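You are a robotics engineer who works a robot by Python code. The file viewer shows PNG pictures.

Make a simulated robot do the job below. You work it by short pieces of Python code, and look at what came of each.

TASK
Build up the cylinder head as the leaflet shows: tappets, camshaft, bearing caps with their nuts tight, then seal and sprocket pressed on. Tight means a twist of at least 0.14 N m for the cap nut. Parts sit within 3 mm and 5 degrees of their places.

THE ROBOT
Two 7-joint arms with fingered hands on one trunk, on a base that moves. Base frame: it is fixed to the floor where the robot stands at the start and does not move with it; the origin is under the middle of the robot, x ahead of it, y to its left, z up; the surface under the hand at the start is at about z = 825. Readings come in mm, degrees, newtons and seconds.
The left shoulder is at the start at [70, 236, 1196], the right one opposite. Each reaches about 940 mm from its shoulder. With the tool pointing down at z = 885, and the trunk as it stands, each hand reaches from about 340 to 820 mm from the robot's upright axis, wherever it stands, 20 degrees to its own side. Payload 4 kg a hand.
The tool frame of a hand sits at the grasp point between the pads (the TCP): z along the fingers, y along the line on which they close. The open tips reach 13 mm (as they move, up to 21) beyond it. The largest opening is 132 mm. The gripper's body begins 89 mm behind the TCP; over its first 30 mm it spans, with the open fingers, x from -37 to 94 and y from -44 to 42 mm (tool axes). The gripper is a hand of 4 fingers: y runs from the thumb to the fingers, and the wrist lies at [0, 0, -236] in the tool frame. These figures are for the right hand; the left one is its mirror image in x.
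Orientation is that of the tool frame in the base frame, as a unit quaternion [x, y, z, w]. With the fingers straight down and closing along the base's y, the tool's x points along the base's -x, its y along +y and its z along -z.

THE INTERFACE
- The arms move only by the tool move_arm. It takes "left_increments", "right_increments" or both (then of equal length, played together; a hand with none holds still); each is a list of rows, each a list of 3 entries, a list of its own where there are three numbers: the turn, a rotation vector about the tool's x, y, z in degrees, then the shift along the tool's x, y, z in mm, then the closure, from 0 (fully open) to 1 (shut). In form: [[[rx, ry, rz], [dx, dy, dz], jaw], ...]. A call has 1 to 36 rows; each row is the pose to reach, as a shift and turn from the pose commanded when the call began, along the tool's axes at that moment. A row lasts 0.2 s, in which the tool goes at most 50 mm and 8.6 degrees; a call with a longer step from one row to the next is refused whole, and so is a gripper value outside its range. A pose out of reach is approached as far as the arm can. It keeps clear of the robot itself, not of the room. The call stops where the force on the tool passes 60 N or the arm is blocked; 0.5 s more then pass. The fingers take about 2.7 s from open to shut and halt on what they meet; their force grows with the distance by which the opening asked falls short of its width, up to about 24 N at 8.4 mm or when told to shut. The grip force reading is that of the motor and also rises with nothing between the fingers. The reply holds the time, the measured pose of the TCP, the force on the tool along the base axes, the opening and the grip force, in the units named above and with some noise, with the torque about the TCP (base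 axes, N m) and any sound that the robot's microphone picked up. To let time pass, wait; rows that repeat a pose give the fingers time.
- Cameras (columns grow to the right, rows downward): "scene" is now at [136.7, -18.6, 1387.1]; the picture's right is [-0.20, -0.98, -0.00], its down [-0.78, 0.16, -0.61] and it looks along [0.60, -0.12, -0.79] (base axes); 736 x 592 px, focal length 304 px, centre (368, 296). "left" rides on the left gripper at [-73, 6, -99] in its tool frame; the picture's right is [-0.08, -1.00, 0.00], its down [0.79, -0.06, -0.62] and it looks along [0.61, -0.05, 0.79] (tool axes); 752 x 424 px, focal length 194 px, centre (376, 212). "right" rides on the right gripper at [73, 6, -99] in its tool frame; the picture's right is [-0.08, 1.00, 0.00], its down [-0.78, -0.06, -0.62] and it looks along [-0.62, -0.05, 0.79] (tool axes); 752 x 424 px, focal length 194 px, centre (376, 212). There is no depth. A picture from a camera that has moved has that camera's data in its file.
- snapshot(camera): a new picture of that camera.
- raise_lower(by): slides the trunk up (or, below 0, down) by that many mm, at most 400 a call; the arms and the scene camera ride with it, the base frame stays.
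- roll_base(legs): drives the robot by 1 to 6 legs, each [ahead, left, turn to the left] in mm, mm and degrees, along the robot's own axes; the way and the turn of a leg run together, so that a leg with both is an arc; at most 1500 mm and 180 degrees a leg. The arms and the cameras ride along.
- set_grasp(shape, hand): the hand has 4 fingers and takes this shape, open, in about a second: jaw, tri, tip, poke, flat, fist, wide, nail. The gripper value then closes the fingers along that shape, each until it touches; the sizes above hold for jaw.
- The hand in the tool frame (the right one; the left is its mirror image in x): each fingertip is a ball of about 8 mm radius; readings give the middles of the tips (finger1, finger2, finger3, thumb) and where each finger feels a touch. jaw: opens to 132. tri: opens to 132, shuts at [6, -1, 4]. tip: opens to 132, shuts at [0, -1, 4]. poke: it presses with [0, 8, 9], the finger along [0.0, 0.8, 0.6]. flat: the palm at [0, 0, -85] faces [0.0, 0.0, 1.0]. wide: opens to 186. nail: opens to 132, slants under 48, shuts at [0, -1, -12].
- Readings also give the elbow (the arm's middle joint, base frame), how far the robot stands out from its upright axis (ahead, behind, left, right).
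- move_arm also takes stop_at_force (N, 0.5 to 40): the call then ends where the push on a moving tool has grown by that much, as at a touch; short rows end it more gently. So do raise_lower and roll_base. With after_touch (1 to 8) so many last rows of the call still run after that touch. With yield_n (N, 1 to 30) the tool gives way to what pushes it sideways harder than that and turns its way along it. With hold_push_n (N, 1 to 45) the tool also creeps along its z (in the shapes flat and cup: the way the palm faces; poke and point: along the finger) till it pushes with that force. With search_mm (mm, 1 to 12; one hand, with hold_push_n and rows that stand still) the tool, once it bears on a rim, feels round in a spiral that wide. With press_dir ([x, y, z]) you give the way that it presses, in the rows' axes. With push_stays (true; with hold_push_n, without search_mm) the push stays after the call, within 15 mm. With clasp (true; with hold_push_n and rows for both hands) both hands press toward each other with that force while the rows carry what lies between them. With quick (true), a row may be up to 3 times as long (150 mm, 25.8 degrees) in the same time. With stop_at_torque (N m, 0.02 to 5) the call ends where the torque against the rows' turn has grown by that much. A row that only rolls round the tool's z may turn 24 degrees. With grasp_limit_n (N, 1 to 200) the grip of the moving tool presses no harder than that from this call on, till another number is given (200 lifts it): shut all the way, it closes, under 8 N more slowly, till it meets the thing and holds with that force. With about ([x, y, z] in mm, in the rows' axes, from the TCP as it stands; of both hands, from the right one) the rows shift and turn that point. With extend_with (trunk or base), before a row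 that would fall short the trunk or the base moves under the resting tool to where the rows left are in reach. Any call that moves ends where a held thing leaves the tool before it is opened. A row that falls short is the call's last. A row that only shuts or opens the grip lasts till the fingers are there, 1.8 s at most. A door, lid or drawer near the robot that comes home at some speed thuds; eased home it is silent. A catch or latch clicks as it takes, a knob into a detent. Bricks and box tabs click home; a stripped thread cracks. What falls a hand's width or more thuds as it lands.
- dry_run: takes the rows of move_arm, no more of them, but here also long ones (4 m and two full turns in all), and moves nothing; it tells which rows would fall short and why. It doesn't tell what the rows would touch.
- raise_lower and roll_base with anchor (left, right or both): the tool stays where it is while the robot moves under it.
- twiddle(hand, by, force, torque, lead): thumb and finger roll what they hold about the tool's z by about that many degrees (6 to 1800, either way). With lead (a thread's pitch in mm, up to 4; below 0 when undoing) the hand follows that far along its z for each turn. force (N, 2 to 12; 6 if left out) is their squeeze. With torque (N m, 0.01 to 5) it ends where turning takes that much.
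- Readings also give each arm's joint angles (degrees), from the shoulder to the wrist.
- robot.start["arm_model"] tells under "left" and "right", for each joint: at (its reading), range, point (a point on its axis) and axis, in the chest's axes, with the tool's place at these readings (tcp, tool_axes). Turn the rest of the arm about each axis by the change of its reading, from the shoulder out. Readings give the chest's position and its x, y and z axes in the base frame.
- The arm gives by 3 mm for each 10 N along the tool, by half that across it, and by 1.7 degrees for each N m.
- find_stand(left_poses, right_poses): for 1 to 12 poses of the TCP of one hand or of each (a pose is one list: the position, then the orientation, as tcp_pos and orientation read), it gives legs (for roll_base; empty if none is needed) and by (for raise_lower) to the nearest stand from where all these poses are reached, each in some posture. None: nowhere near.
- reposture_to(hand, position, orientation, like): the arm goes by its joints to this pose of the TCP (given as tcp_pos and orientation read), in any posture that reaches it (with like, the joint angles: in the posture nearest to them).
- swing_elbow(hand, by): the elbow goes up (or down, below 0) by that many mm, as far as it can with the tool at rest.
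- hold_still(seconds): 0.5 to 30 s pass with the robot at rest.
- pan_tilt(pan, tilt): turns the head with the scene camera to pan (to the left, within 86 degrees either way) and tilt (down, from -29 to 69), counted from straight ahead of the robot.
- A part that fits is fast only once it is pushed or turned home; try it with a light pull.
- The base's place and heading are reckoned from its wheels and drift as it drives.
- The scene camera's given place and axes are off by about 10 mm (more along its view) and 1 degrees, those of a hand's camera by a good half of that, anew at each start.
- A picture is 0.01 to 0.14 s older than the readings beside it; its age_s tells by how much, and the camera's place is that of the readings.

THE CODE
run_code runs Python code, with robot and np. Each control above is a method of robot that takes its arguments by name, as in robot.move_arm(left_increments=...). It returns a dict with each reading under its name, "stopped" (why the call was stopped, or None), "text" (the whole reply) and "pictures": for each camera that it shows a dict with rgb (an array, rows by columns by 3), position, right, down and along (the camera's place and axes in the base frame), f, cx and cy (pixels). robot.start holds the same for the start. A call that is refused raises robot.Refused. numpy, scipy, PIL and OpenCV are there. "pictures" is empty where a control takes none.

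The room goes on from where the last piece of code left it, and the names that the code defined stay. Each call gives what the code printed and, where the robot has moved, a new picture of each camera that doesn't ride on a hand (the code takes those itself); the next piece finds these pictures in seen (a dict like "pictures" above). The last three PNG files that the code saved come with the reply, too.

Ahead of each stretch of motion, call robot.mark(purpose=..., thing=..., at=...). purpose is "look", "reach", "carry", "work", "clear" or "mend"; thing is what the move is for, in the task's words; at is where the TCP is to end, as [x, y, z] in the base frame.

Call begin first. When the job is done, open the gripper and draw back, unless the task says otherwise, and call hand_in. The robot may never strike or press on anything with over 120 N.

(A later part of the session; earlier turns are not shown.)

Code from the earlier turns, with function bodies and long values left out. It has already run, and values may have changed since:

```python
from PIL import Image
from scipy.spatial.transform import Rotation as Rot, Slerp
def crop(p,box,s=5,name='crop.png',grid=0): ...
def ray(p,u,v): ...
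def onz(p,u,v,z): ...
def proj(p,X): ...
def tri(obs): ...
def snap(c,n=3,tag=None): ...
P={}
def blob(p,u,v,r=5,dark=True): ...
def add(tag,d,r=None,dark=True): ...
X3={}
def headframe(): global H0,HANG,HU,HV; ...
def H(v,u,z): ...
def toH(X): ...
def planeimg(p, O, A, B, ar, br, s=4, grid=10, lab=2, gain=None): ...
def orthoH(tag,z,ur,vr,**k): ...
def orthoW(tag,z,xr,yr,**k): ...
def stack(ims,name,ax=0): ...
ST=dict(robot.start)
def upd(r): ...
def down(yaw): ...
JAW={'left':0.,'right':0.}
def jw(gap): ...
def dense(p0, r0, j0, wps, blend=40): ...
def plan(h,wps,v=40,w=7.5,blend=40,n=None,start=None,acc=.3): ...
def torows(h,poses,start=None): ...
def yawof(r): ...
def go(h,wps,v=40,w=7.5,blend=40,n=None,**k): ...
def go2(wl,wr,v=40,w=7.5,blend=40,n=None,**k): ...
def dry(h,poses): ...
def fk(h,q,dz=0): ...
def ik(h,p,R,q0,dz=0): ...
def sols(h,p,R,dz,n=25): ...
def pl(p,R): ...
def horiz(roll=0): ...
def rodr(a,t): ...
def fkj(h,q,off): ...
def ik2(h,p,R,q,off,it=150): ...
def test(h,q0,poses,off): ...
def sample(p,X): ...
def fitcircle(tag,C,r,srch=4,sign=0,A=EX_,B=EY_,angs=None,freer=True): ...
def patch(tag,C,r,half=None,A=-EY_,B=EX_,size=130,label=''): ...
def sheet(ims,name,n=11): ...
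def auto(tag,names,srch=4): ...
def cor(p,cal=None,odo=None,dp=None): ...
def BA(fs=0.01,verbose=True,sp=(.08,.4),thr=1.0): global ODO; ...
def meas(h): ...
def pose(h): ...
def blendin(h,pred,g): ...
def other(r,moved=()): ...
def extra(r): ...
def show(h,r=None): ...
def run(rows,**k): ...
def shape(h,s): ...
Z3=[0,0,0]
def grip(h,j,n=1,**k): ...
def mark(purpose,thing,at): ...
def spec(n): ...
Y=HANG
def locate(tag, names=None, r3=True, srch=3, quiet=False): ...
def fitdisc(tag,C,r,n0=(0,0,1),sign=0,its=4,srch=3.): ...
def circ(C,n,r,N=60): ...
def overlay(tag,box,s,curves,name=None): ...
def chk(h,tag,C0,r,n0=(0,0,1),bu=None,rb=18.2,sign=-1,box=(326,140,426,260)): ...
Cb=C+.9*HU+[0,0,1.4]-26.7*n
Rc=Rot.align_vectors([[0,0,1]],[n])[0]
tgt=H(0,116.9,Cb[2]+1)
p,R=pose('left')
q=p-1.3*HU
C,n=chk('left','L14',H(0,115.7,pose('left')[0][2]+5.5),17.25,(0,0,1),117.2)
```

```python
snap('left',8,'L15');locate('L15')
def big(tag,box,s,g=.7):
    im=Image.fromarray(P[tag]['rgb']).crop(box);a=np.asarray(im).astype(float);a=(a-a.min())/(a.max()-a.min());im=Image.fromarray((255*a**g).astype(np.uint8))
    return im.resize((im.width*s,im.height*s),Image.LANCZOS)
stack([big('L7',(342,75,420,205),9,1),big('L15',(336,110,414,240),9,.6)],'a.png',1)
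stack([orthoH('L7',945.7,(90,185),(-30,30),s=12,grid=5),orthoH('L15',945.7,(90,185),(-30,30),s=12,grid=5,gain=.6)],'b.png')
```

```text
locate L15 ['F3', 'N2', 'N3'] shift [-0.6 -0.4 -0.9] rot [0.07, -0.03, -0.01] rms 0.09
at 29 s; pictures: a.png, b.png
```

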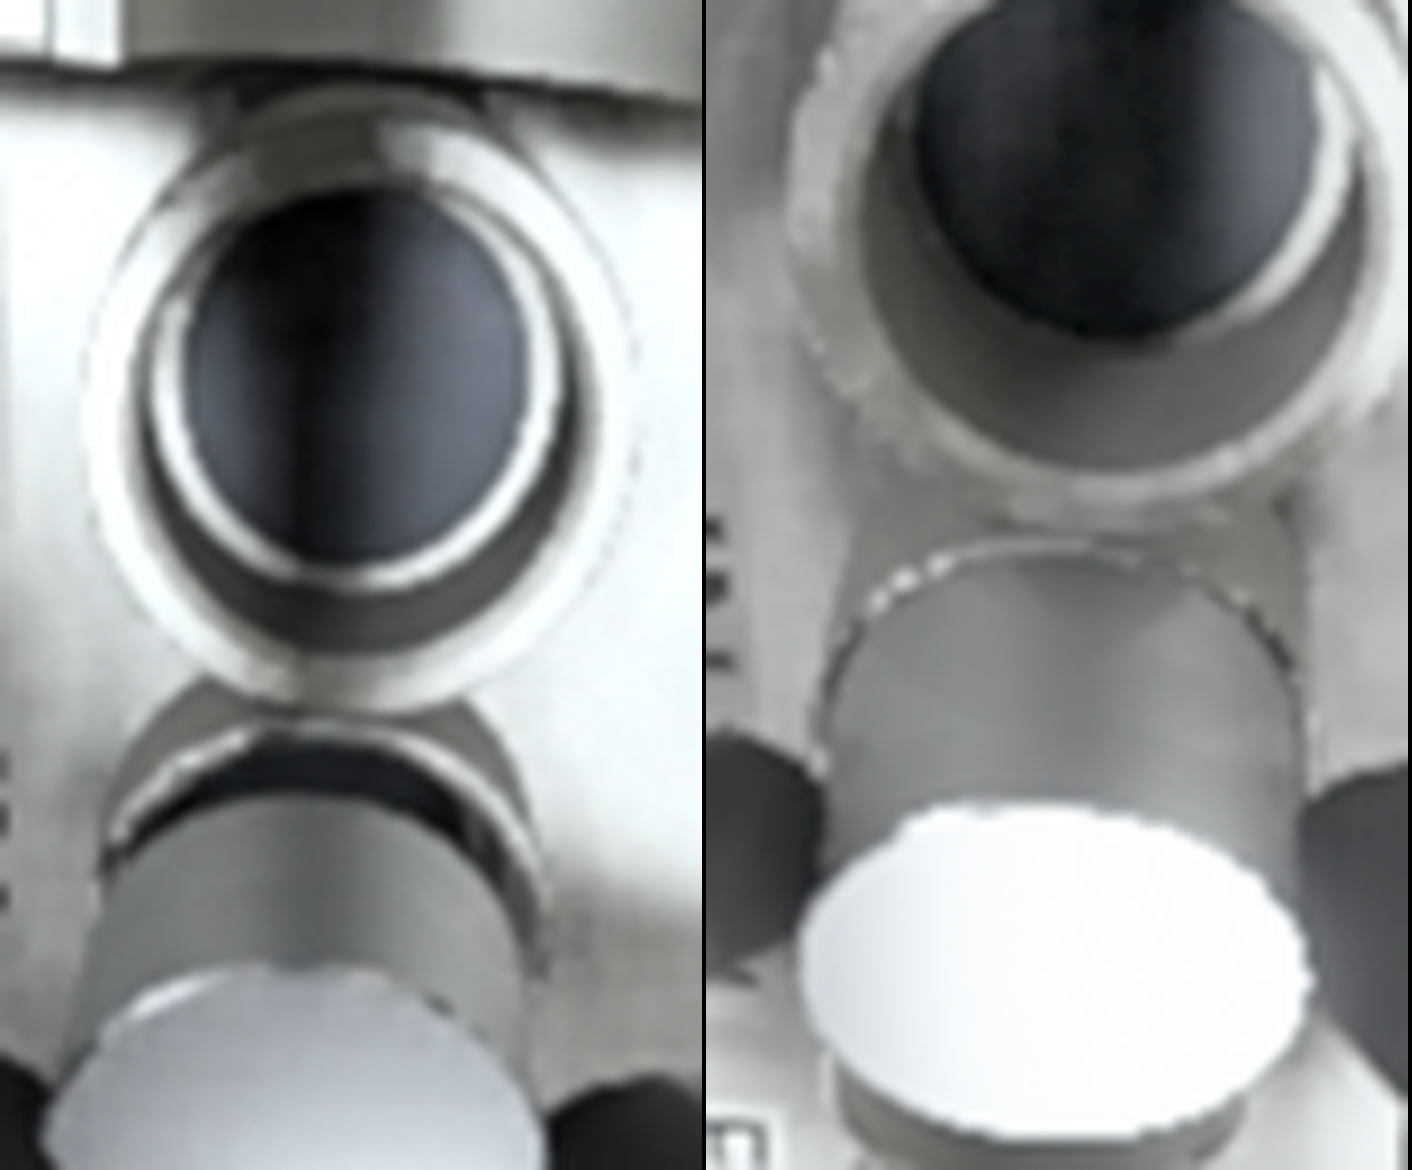

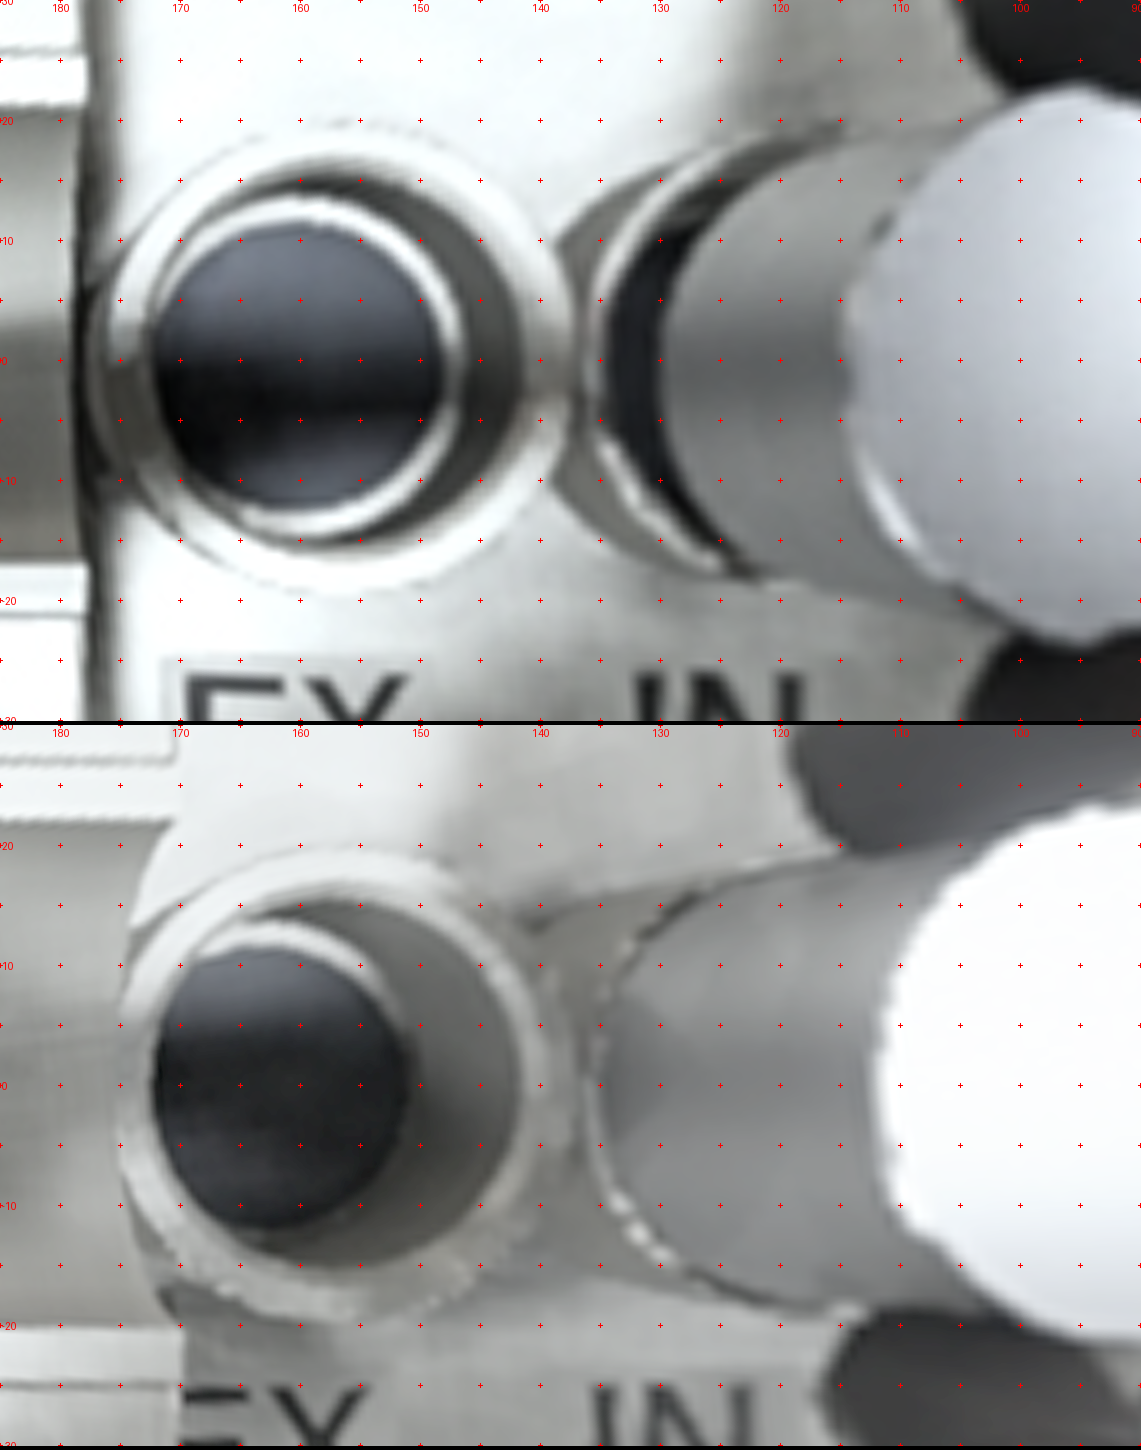

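```python
mark('clear','bright (IN) tappet',pose('left')[0])
grip('left',jw(56))
print(ST['left_fingertips'])
snap('left',2,'L16');locate('L16');crop(P['L16'],(276,122,476,280),6,'b.png')
```

```text
[left] t=31.0 pos [508.8  13.6 963. ] (meas [-0.2 -0.5 -0.5]) H [  0.8 119.4 963. ] yaw 86.3 z [-0.036, -0.112, -0.993] F [-0.1, -0.2, -0.2] T [0.03, 0.01, -0.03] gap 55.6 grip 0.0 q [114, 31, -119, 110, -62, 17, -16]
   > left_mean force: [0.27, 0.05, 0.01]
   > right_mean force: [-0.1, 0.06, 0.09]
[[-22.6, 102.4, -12.2], [0.1, 35.5, 4.9], [22.5, 97.2, -8.0], [-0.4, -35.9, 4.1]]
locate L16 ['F3', 'N3'] shift [-0.5 -0.5  0.2] rot [-0.03, -0.04, -0.02] rms 0.12
at 31 s; pictures: scene, b.png
```

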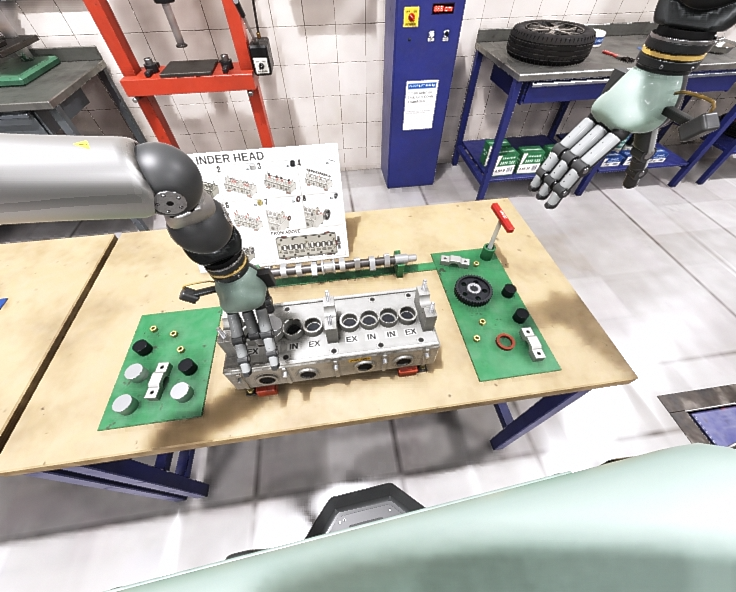

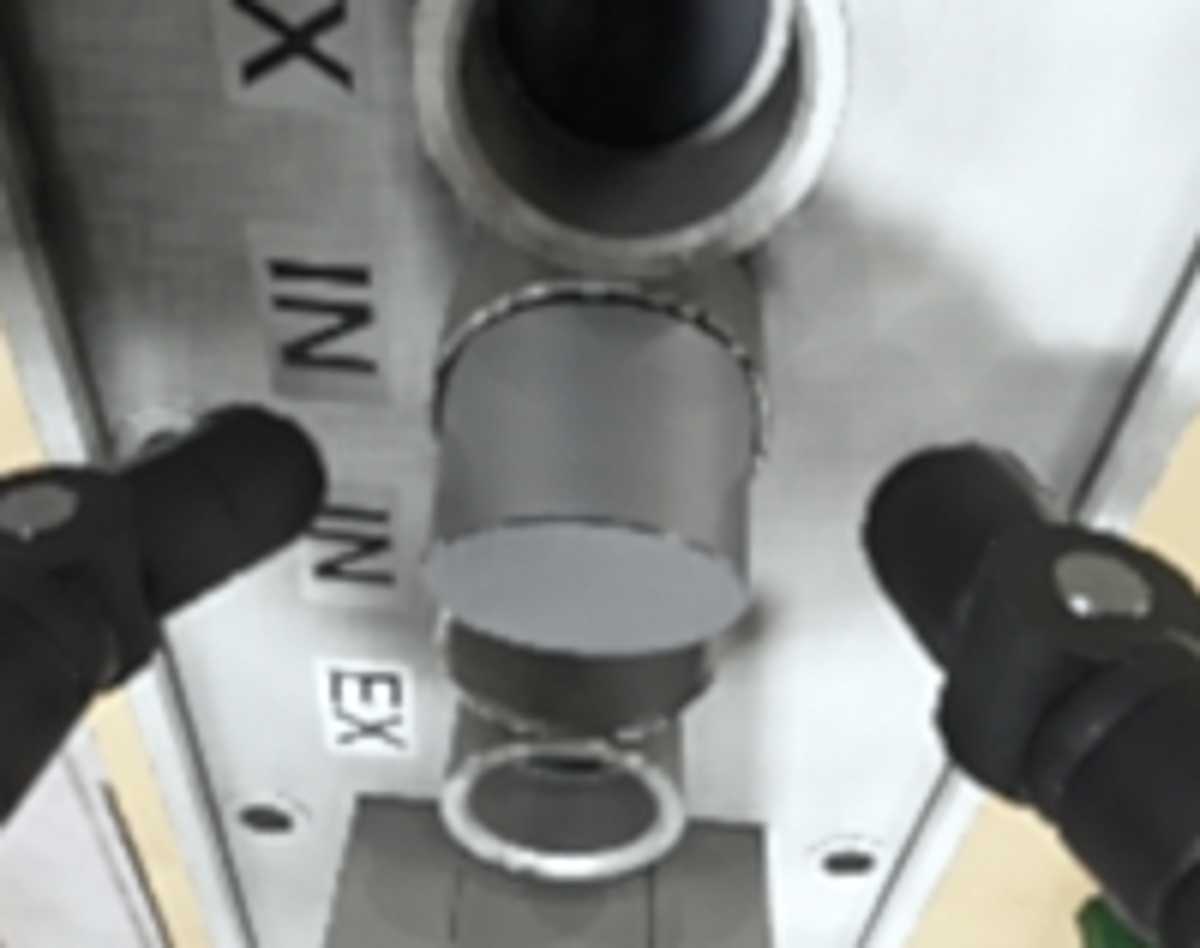

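```python
snap('left',6,'L16');locate('L16');snap('scene',6,'S16')
C,n,e=fitdisc('L16',H(0,107,963),17.25,np.array([0,0,.93])-.36*HU,0,srch=4,its=6)
print('top',toH(C),'tilt v,u',np.degrees(np.arcsin([n@HV,n@HU])),round(e,2),'bottom',toH(C-26*n))
cv=[circ(C,n,17.25),circ(C-26*n,n,17.5),circ(H(0,117,945.7),(0,0,1),17.6)]
a=overlay('L16',(326,140,426,260),7,cv)
uv=proj(cor(P['S16']),C).astype(int)
b=overlay('S16',(uv[0]-30,uv[1]-30,uv[0]+30,uv[1]+30),12,cv)
stack([a,b],'a.png',1)
```

```text
locate L16 ['F3', 'N3'] shift [-0.5 -0.5  0.2] rot [-0.03, -0.04, -0.02] rms 0.12
top [  0.1 110.  965.1] tilt v,u [ -0.3 -19.5] 0.11 bottom [  0.2 118.7 940.6]
at 31 s; pictures: a.png
```

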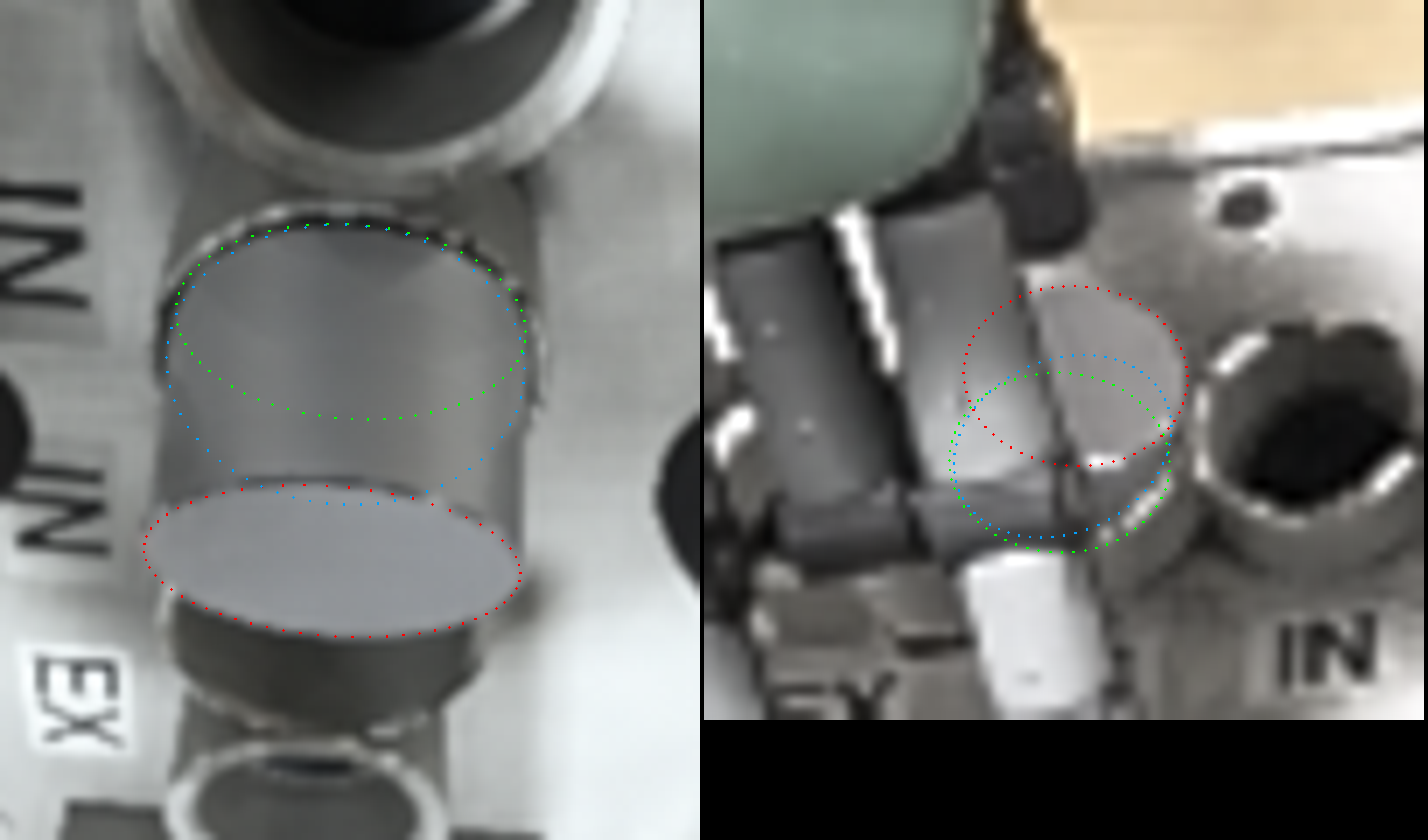

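```python
Rl=Rot.align_vectors([n],[[0,0,1]])[0]
q=C-1.0*n+.4*HU+[0,0,.6]+.7*HV
mark('mend','bright (IN) tappet',q)
go('left',[(q,Rl*down(90+Y),None)],v=10,w=6)
snap('left',2,'L17');locate('L17')
C,n,e=fitdisc('L17',C,17.25,n,0,srch=4,its=6)
p,R=pose('left')
print('top',toH(C),'tilt',np.degrees(np.arcsin([n@HV,n@HU])),'in tool',R.inv().apply(C-p))
overlay('L17',(326,140,426,260),7,[circ(C,n,17.25),circ(C-26*n,n,17.5),circ(H(0,117,945.7),(0,0,1),17.6)],'a.png')
```

```text
[left] t=32.7 pos [508.    5.8 964.1] (meas [-0.1  0.9 -0.7]) H [  0.6 111.6 964.1] yaw 86.5 z [0.026, 0.334, -0.942] F [0.1, 0.0, -0.6] T [0.02, -0.02, 0.03] gap 55.6 grip 0.0 q [118, 5, -125, 103, -74, 20, -5]
locate L17 ['F1', 'F3', 'N1', 'N3', 'N4'] shift [-0.5  1.2  0.4] rot [0.04, -0.01, -0.03] rms 0.06
top [  0.1 109.8 964. ] tilt [ -0.7 -17.1] in tool [ 1.7  0.5 -0.5]
at 33 s; pictures: scene, a.png
```

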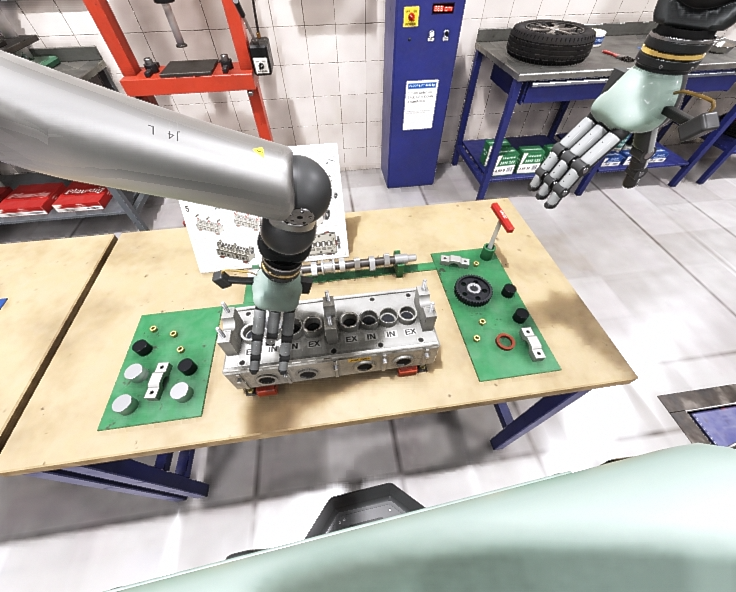

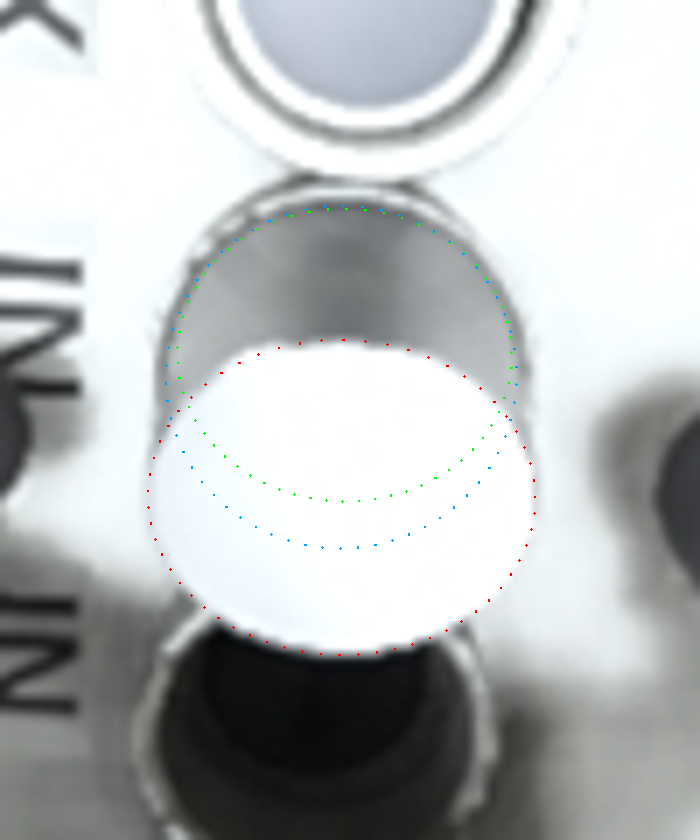

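```python
run({'left':[[Z3,[2.2,0,0],JAW['left']],[Z3,[2.2,0,0],1.0]]},grasp_limit_n=20)
print(ST['left_fingertips'],ST.get('left_touch'))
p,R=pose('left'); E=H(0,134.6,945)
wps=[]
for k in np.linspace(0,1,5)[1:]:
    Rk=Rot.from_rotvec(Rot.align_vectors([[0,0,1]],[n])[0].as_rotvec()*k*18/17.1)
    wps.append((E+Rk.apply(p-E)+[0,0,1.5*k]-.5*k*HU,Rk*R,None))
go('left',wps,v=4,w=4,blend=1,stop_at_force=12)
C,n=chk('left','L18',pose('left')[0]+[0,0,.5],17.25,(0,0,1),117.0,17.6)
```

```text
[left] t=34.8 pos [508.5   4.4 963.1] (meas [ 0.5  0.6 -0.2]) H [  1.1 110.2 963.1] yaw 86.5 z [0.025, 0.334, -0.942] F [0.2, -0.1, 0.0] T [-0.01, -0.01, 0.0] gap 29.0 grip 20.2 q [118, 5, -125, 103, -74, 20, -5]
   > left_touch: [-, [0.9, 17.9, 5.0], -, [-0.9, -16.7, 3.2]]
[[-22.8, 90.7, -3.2], [0.0, 23.1, 5.0], [22.7, 91.5, -2.7], [0.0, -24.0, 3.2]] [None, [0.9, 17.9, 5.0], None, [-0.9, -16.7, 3.2]]
[left] t=36.3 pos [509.4  10.5 971.6] (meas [ 0.2 -0.1  0.4]) H [  1.6 116.3 971.6] yaw 86.4 z [-0.006, 0.029, -1.0] F [-0.5, -0.4, -1.1] T [-0.03, 0.0, 0.0] gap 29.0 grip 20.2 q [118, 23, -122, 110, -64, 18, -10]
   > left_touch: [-, [0.7, 18.6, 5.4], -, [-0.1, -17.6, 3.0]]
locate L18 ['F1', 'F2', 'F3', 'N1', 'N2', 'N3'] shift [-0.4 -0.7 -0.9] rot [0.04, -0.0, -0.01] rms 0.07
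L18 top [ -0.7 115.1 973.8] tilt v,u [-2.1 -0.7] 0.13 bottom [  0.3 115.4 947.1]
at 36 s; pictures: scene, a.png
```

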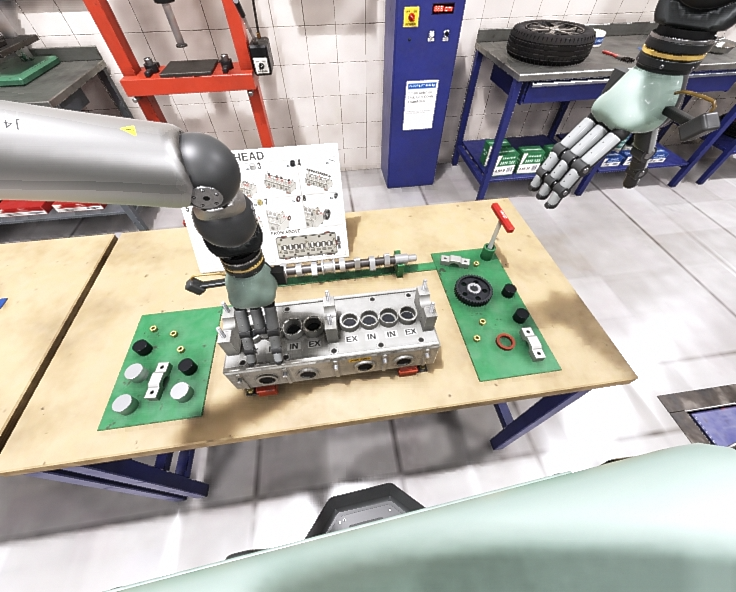

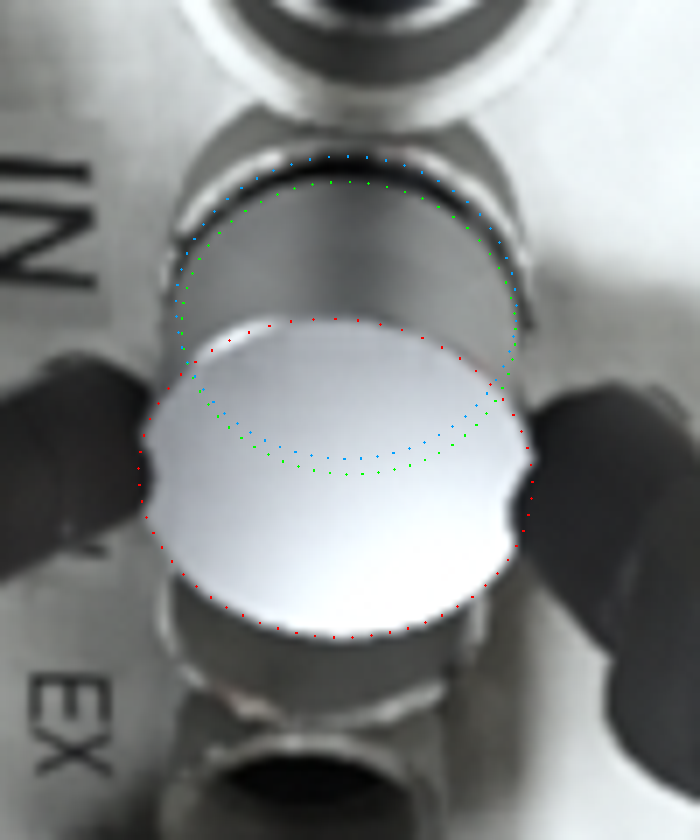

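```python
p,R=pose('left'); q=p+.9*HU-.2*HV
mark('carry','bright (IN) tappet',q-[0,0,15])
go('left',[(q-[0,0,1],None,None),(q-[0,0,14],None,None)],v=2.5,blend=.5,stop_at_force=2.5)
z0=pose('left')[0][2]
C,n=chk('left','L19',pose('left')[0]+[0,0,1],17.25,(0,0,1),117.0,17.6)
```

```text
[left] t=38.1 pos [508.8  11.4 958.2] (meas [-0.4 -0.1  0.6]) H [  1.  117.2 958.2] yaw 86.4 z [-0.006, 0.029, -1.0] F [1.2, 0.8, -1.2] T [-0.01, -0.01, -0.02] gap 29.0 grip 20.1 q [117, 23, -122, 110, -64, 16, -10]
   > left_touch: [-, [0.4, 17.4, 5.0], -, [0.1, -16.8, 3.2]]
locate L19 ['F1', 'F3', 'N1', 'N3'] shift [-1.2 -0.4  0.8] rot [-0.01, 0.02, -0.12] rms 0.09
L19 top [ -0.3 114.4 958.4] tilt v,u [-1.3  0.3] 0.14 bottom [  0.3 114.2 931.7]
at 38 s; pictures: scene, a.png
```

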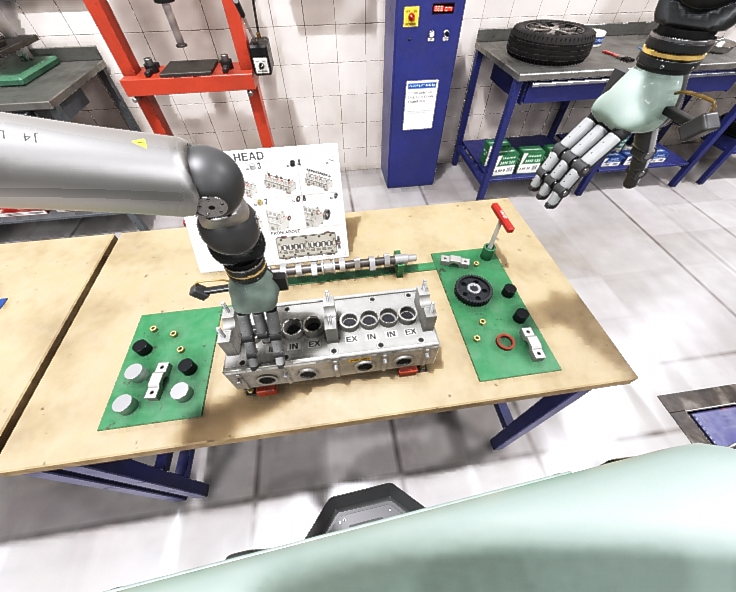

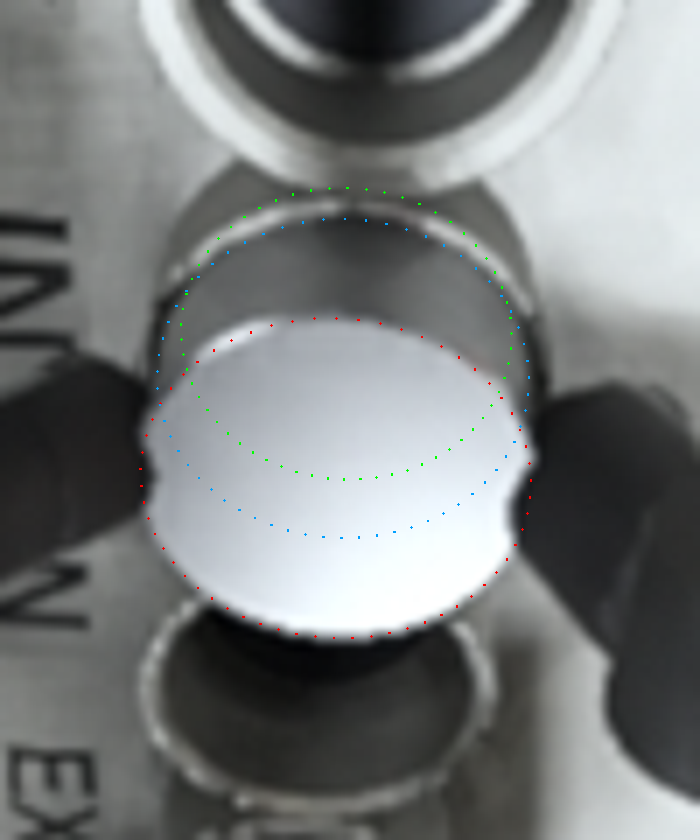

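```python
p,R=pose('left')
go('left',[(p-[0,0,5],None,None)],v=2.5,stop_at_force=4)
print(ST.get('left_touch'))
mark('clear','bright (IN) tappet',pose('left')[0])
grip('left',jw(56))
C,n=chk('left','L20',H(0,117,956.5),17.25,(0,0,1),117.0,17.6)
for z in(955,956,957,958): print(z,toH(fitcircle('L20',H(0,117,z),17.3,2)[0]))
```

```text
[left] t=39.3 pos [508.6  10.6 953. ] (meas [-0.2 -0.8 -0.3]) H [  0.9 116.4 953. ] yaw 86.3 z [-0.009, 0.03, -1.0] F [0.5, -0.7, 2.6] T [0.01, 0.09, 0.0] gap 29.0 grip 20.4 q [116, 23, -123, 110, -64, 16, -10]
   > left_touch: [-, [0.4, 17.8, 5.8], -, [0.2, -17.4, 2.8]]
[None, [0.4, 17.8, 5.8], None, [0.2, -17.4, 2.8]]
[left] t=41.0 pos [508.6  10.2 952.6] (meas [-0.  -0.3 -0.4]) H [  0.9 116.  952.6] yaw 86.4 z [-0.008, 0.03, -1.0] F [0.4, -0.7, -0.5] T [-0.05, -0.01, -0.01] gap 55.4 grip 0.1 q [116, 23, -123, 110, -63, 16, -10]
   > left_mean force: [0.05, 0.02, 0.59]
   > right_mean force: [-0.19, -0.12, -0.29]
locate L20 ['F1', 'F3', 'N1', 'N3'] shift [-1.2 -0.   0.8] rot [0.01, -0.06, -0.01] rms 0.06
L20 top [ -0.2 115.9 953.2] tilt v,u [-0.4  4.5] 0.12 bottom [ -0.1 113.8 926.6]
955 [ -0.3 116.8 955. ]
956 [ -0.3 117.5 956. ]
957 [ -0.4 118.2 957. ]
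958 [ -0.5 119.  958. ]
at 41 s; pictures: scene, a.png
```

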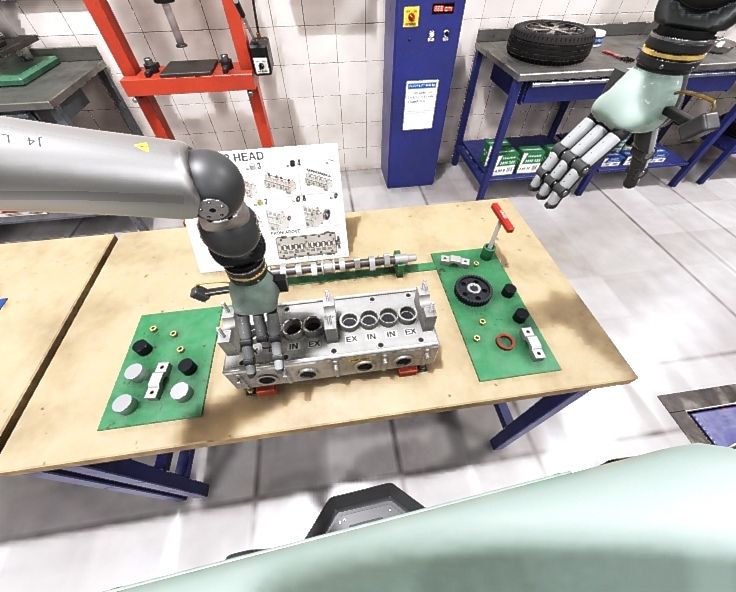

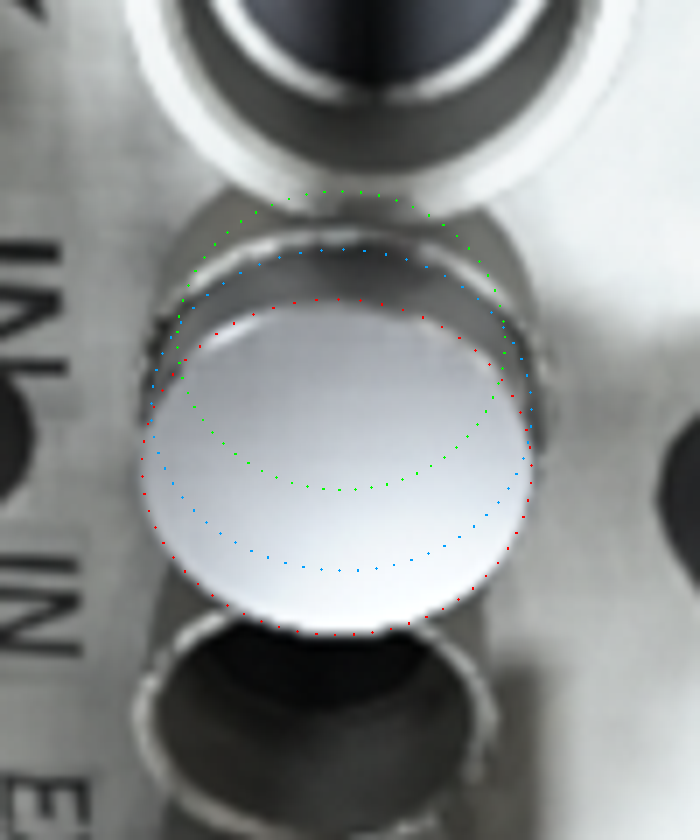

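```python
ZT=853.1
MOUNT={'left':np.array([-73,6,-99.]),'right':np.array([73,6,-99.])}
def hover_pick(h,name,yaw,gap,thing,via,blend=60,z=886):
    t=X3[name]
    mark('reach',thing,[t[0],t[1],ZT])
    go(h,via+[([t[0],t[1],z],down(yaw),jw(gap))],blend=blend)
    tag=snapn(h)
    r=17.35 if name[1]=='S' else 15.3
    C,rr,e,m=fitcircle(tag,[t[0],t[1],ZT],r,4)
    print('seen at',C,'r',round(rr,2),'e',round(e,2),'diff',C-t, ST[h+'_fingertips'])
    stack([patch(tag,C,rr,half=30,size=424),Image.fromarray(P[tag]['rgb'])],'a.png',1)
    return C
CNT=[30]
def snapn(h,n=2):
    CNT[0]+=1;tag=h[0].upper()+str(CNT[0]);snap(h,n,tag);return tag
p=pose('left')[0];t=X3['tS1']
C=hover_pick('left','tS1',90+Y,52,'bright (IN) tappet',[([p[0],p[1],1045],down(90+Y),jw(52)),([t[0],t[1],1045],None,None)],blend=[35,60])
for tag,zb in(('L7',955.0),('L18',947.3)):
    Cb,rr,e,m=fitcircle(tag,H(-.5,116.3,zb),17.5,1.5,0,A=HU,B=HV,angs=np.arange(-65,66,4),freer=False);print(tag,toH(Cb),rr,e)
```

```text
[left] t=44.9 pos [461.  219.7 886. ] (meas [0.2 0.4 0.1]) H [-59.7 322.1 886. ] yaw 86.4 z [0.001, -0.001, -1.0] F [-0.1, -0.2, -0.3] T [0.02, 0.01, 0.02] gap 51.9 grip 0.0 q [111, 59, -128, 118, -67, 0, -39]
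seen at [462.2 218.6 853.1] r 17.92 e 0.16 diff [ 1.5 -0.8 -0.7] [[-23.4, 101.1, -10.4], [0.2, 34.6, 4.4], [23.3, 101.7, -12.3], [-0.2, -36.6, 3.8]]
L7 [ -1.5 116.9 955. ] 17.50133709481001 0.15502490763927132
L18 [  0.  118.  947.3] 17.50170187095316 0.20094267156056853
at 45 s; pictures: scene, a.png
```

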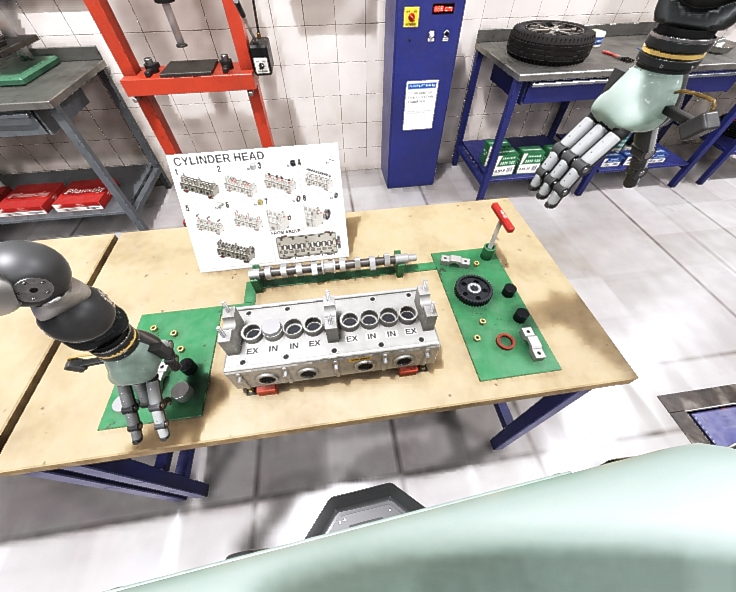

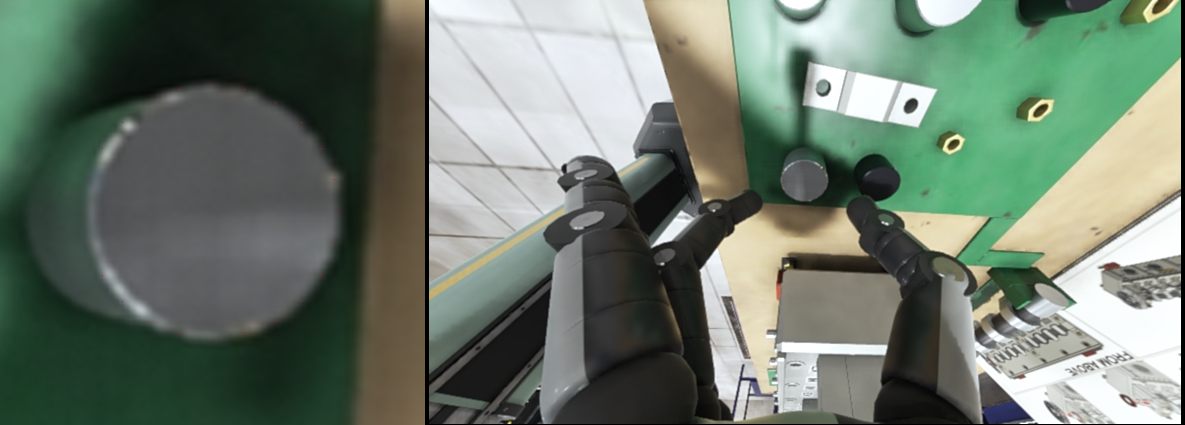

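```python
INH={}
def camtool(tag,h):
    c=cor(P[tag]); return c
def take(h,C,yaw,r,zg=852.3,mid=None):
    R=down(yaw); q=np.array([C[0],C[1],zg])+R.apply([0,.6,0])
    go(h,([(q+[0,0,mid],R,None)] if mid else [])+[(q,R,None)],v=15,blend=6)
    tag=snapn(h,1);C1,rr,e,m=fitcircle(tag,[C[0],C[1],ZT],r,4);p,R=pose(h)
    off=R.inv().apply(C1-p);print('before closing, in tool',off,round(rr,2),round(e,2))
    assert abs(off[0])<3.5 and abs(off[1])<4
    dx=off[0] if abs(off[0])>1.2 else 0
    run({h:([[Z3,[dx,0,0],JAW[h]]] if dx else [])+[[Z3,[dx,0,0],1.0]]},grasp_limit_n=20)
    tag=snapn(h);p,R=pose(h)
    C1,rr,e,m=fitcircle(tag,[C1[0],C1[1],ZT],r,3)
    c=cor(P[tag]);INH[h]=dict(dz=c['position'][2]-ZT,r=r,uv=proj(c,C1))
    print('in tool',R.inv().apply(C1-p),round(rr,2),round(e,2),'cam above top',INH[h])
    return tag
def lineup(h,bu,rb):
    tag=snapn(h,3);locate(tag);c=cor(P[tag]);I=INH[h];p,R=pose(h)
    zt=c['position'][2]-I['dz'];C0=onz(c,*I['uv'],zt)
    C1,rr,e,m=fitcircle(tag,C0,I['r'],2)
    sg=1 if h=='left' else -1
    Cb,rb2,eb,mb=fitcircle(tag,C1-[0,0,26],I['r']+.15,1,0,A=HU*sg,B=HV,angs=np.arange(-65,66,4),freer=False)
    print(tag,'top',toH(C1),'r',round(rr,2),round(e,2),'moved in hand',C1-C0,'bottom arc',toH(Cb),round(eb,2))
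    overlay(tag,(326,150,426,260),7,[circ(C1,(0,0,1),I['r']),circ(C1-[0,0,26],(0,0,1),I['r']+.15),circ(H(0,bu,945.7),(0,0,1),rb)],'a.png')
    return C1,Cb
take('left',C,46+0,17.35,mid=22)
p=pose('left')[0]
mark('carry','bright (IN) tappet',H(0,77,955))
go('left',[([p[0],p[1],1050],down(60),None),(H(0.8,77,1050),down(90+Y),None),(H(0.8,77,976),down(90+Y),None)],blend=[50,45])
C1,Cb=lineup('left',77,17.6)
```

```text
[left] t=47.1 pos [462.  218.9 852.2] (meas [ 0.2 -0.  -0. ]) H [-58.6 321.4 852.2] yaw 46.0 z [-0.001, -0.003, -1.0] F [0.0, -0.2, -0.4] T [-0.02, 0.01, 0.01] gap 51.9 grip 0.1 q [104, 59, -125, 115, -66, -3, -80]
before closing, in tool [ 1.8  2.6 -0.8] 17.86 0.3
[left] t=49.0 pos [460.9 218.  852. ] (meas [ 0.1  0.3 -0.2]) H [-59.7 320.4 852. ] yaw 46.1 z [-0.002, -0.004, -1.0] F [0.0, 0.3, 0.3] T [-0.02, 0.03, 0.06] gap 29.4 grip 19.8 q [104, 59, -125, 115, -66, -3, -80]
   > left_touch: [-, [0.0, 16.7, 5.2], -, [-0.1, -17.5, 3.1]]
in tool [ 0.8 -1.2 -1.1] 17.59 0.29 cam above top {'dz': np.float64(94.84173795686524), 'r': 17.35, 'uv': array([376. , 208.1])}
[left] t=53.3 pos [505.6 -28.6 976.2] (meas [-0.4  0.2  0.2]) H [  0.3  77.1 976.2] yaw 86.4 z [0.001, 0.002, -1.0] F [-0.6, 0.1, -0.9] T [-0.02, -0.03, -0.02] gap 29.8 grip 20.1 q [116, 20, -117, 109, -66, 17, -7]
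   > left_touch: [-, [0.6, 16.9, 4.1], -, [-0.2, -17.8, 3.3]]
locate L34 ['F2', 'N2', 'N4'] shift [-0.2  0.8 -0.2] rot [0.02, -0.05, 0.03] rms 0.16
L34 top [ -0.1  76.1 977.8] r 17.49 0.34 moved in hand [-0.1 -0.   0. ] bottom arc [ -0.   76.3 951.8] 0.1
at 53 s; pictures: scene, a.png
```

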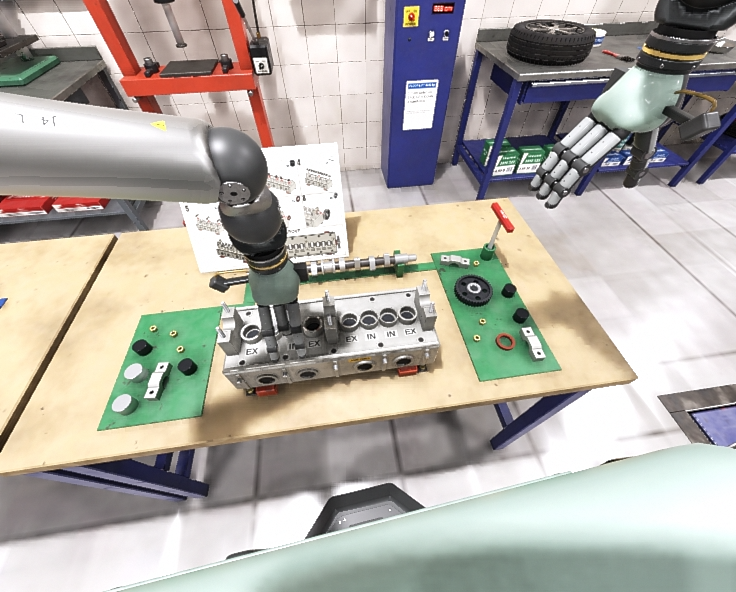

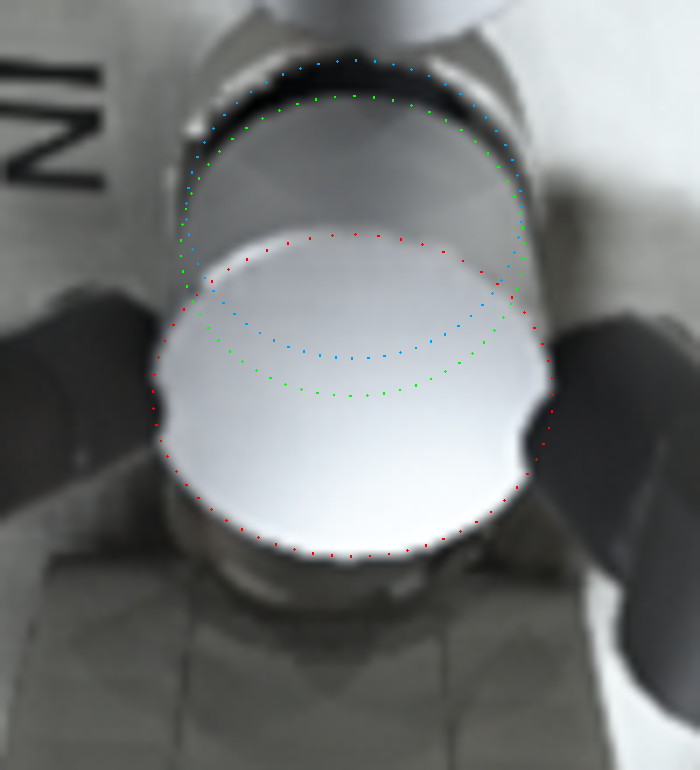

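```python
def lower(h,d,ztop,f=3,zend=954.6):
    p,R=pose(h);q=p+d
    dz=ztop-zend
    r=go(h,[(q-[0,0,2],None,None),(q-[0,0,dz],None,None)],v=4,blend=1,stop_at_force=f)
    zt=ztop-(p[2]-pose(h)[0][2]);print('top now about',round(zt,1));return zt
zt=lower('left',.3*HU-.1*HV,C1[2])
```

```text
[left] t=55.6 pos [504.8 -28.5 955. ] (meas [0. 0. 0.]) H [ -0.5  77.1 955. ] yaw 86.3 z [0.002, 0.004, -1.0] F [-0.7, -2.0, -0.4] T [-0.03, 0.0, 0.02] gap 30.0 grip 19.9 q [114, 19, -118, 108, -65, 15, -7]
   > left_touch: [-, [-0.8, 17.5, 5.1], -, [0.5, -18.2, 4.0]]
   > stopped in row 8 (left hand): the force on the tool changed by as much as was asked; the commanded pose now lies on the row's line, as far along as the tool got
   STOPPED stopped in row 8 (left hand): the force on the tool changed by as much as was asked; the commanded pose now lies on the row's line, as far along as the tool got
top now about 956.6
at 56 s; pictures: scene
```

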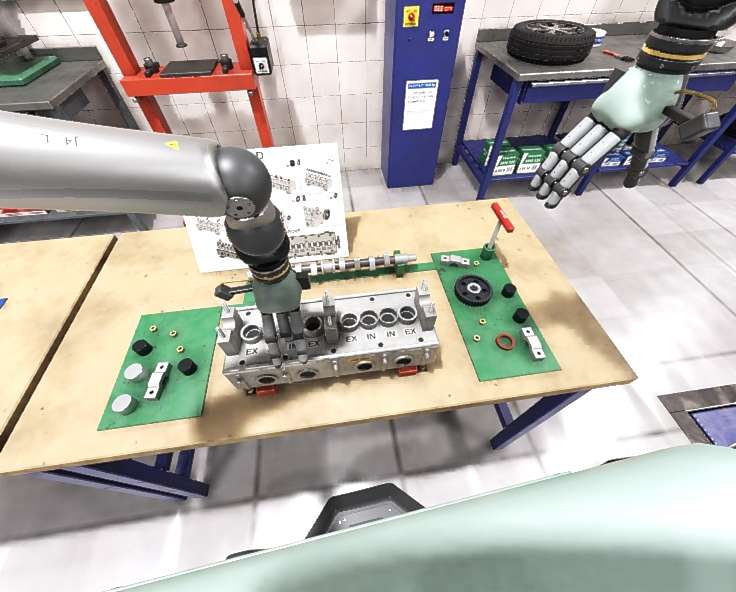

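```python
def release_check(h,bu,r,thing,gap=52):
    mark('clear',thing,pose(h)[0])
    grip(h,jw(gap))
    tag=snapn(h);locate(tag,quiet=True)
    C,rr,e,m=fitcircle(tag,H(0,bu,955.2),r,2);c=cor(P[tag]);o=c['position'];d=C-o
    k=(H(0,bu,0)-o)@HU/(d@HU)
    print('seated: centre',toH(C),'r',round(rr,2),'top z from line of sight',round(o[2]+k*d[2],1))
    overlay(tag,(326,150,426,260),5,[circ(H(0,bu,955.2),(0,0,1),r)],'b.png')
    return o[2]+k*d[2]
z=release_check('left',77,17.35,'bright (IN) tappet')
assert z<957.5
p=pose('left')[0];t=X3['tS3']
C=hover_pick('left','tS3',48,52,'bright (IN) tappet',[([p[0],p[1],1040],None,None),(H(0,250,1040),down(70),None),([t[0],t[1],980],down(52),None)],blend=[30,60,60])
```

```text
[left] t=57.3 pos [504.9 -28.4 955. ] (meas [0.1 0.1 0.1]) H [ -0.4  77.2 955. ] yaw 86.3 z [0.002, 0.004, -1.0] F [0.1, 0.5, 0.1] T [-0.02, -0.01, 0.03] gap 52.3 grip 0.1 q [114, 19, -118, 108, -65, 15, -7]
   > left_mean force: [-0.02, -0.47, -0.19]
   > right_mean force: [0.09, 0.11, -0.09]
seated: centre [ -0.1  77.2 955.2] r 17.22 top z from line of sight 954.9
[left] t=61.6 pos [525.  322.3 884.8] (meas [-0.3 -0.3 -1.2]) H [ -2.2 428.5 884.8] yaw 48.0 z [0.001, 0.0, -1.0] F [-0.8, -0.5, 0.3] T [0.02, 0.01, 0.03] gap 52.3 grip 0.0 q [110, 61, -129, 96, -67, 7, -98]
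seen at [524.7 323.4 853.1] r 17.88 e 0.15 diff [-0.7  0.7 -0.7] [[-23.7, 100.8, -9.5], [0.4, 33.5, 5.7], [22.7, 98.6, -8.9], [0.3, -35.6, 3.3]]
at 62 s; pictures: scene, b.png, a.png
```

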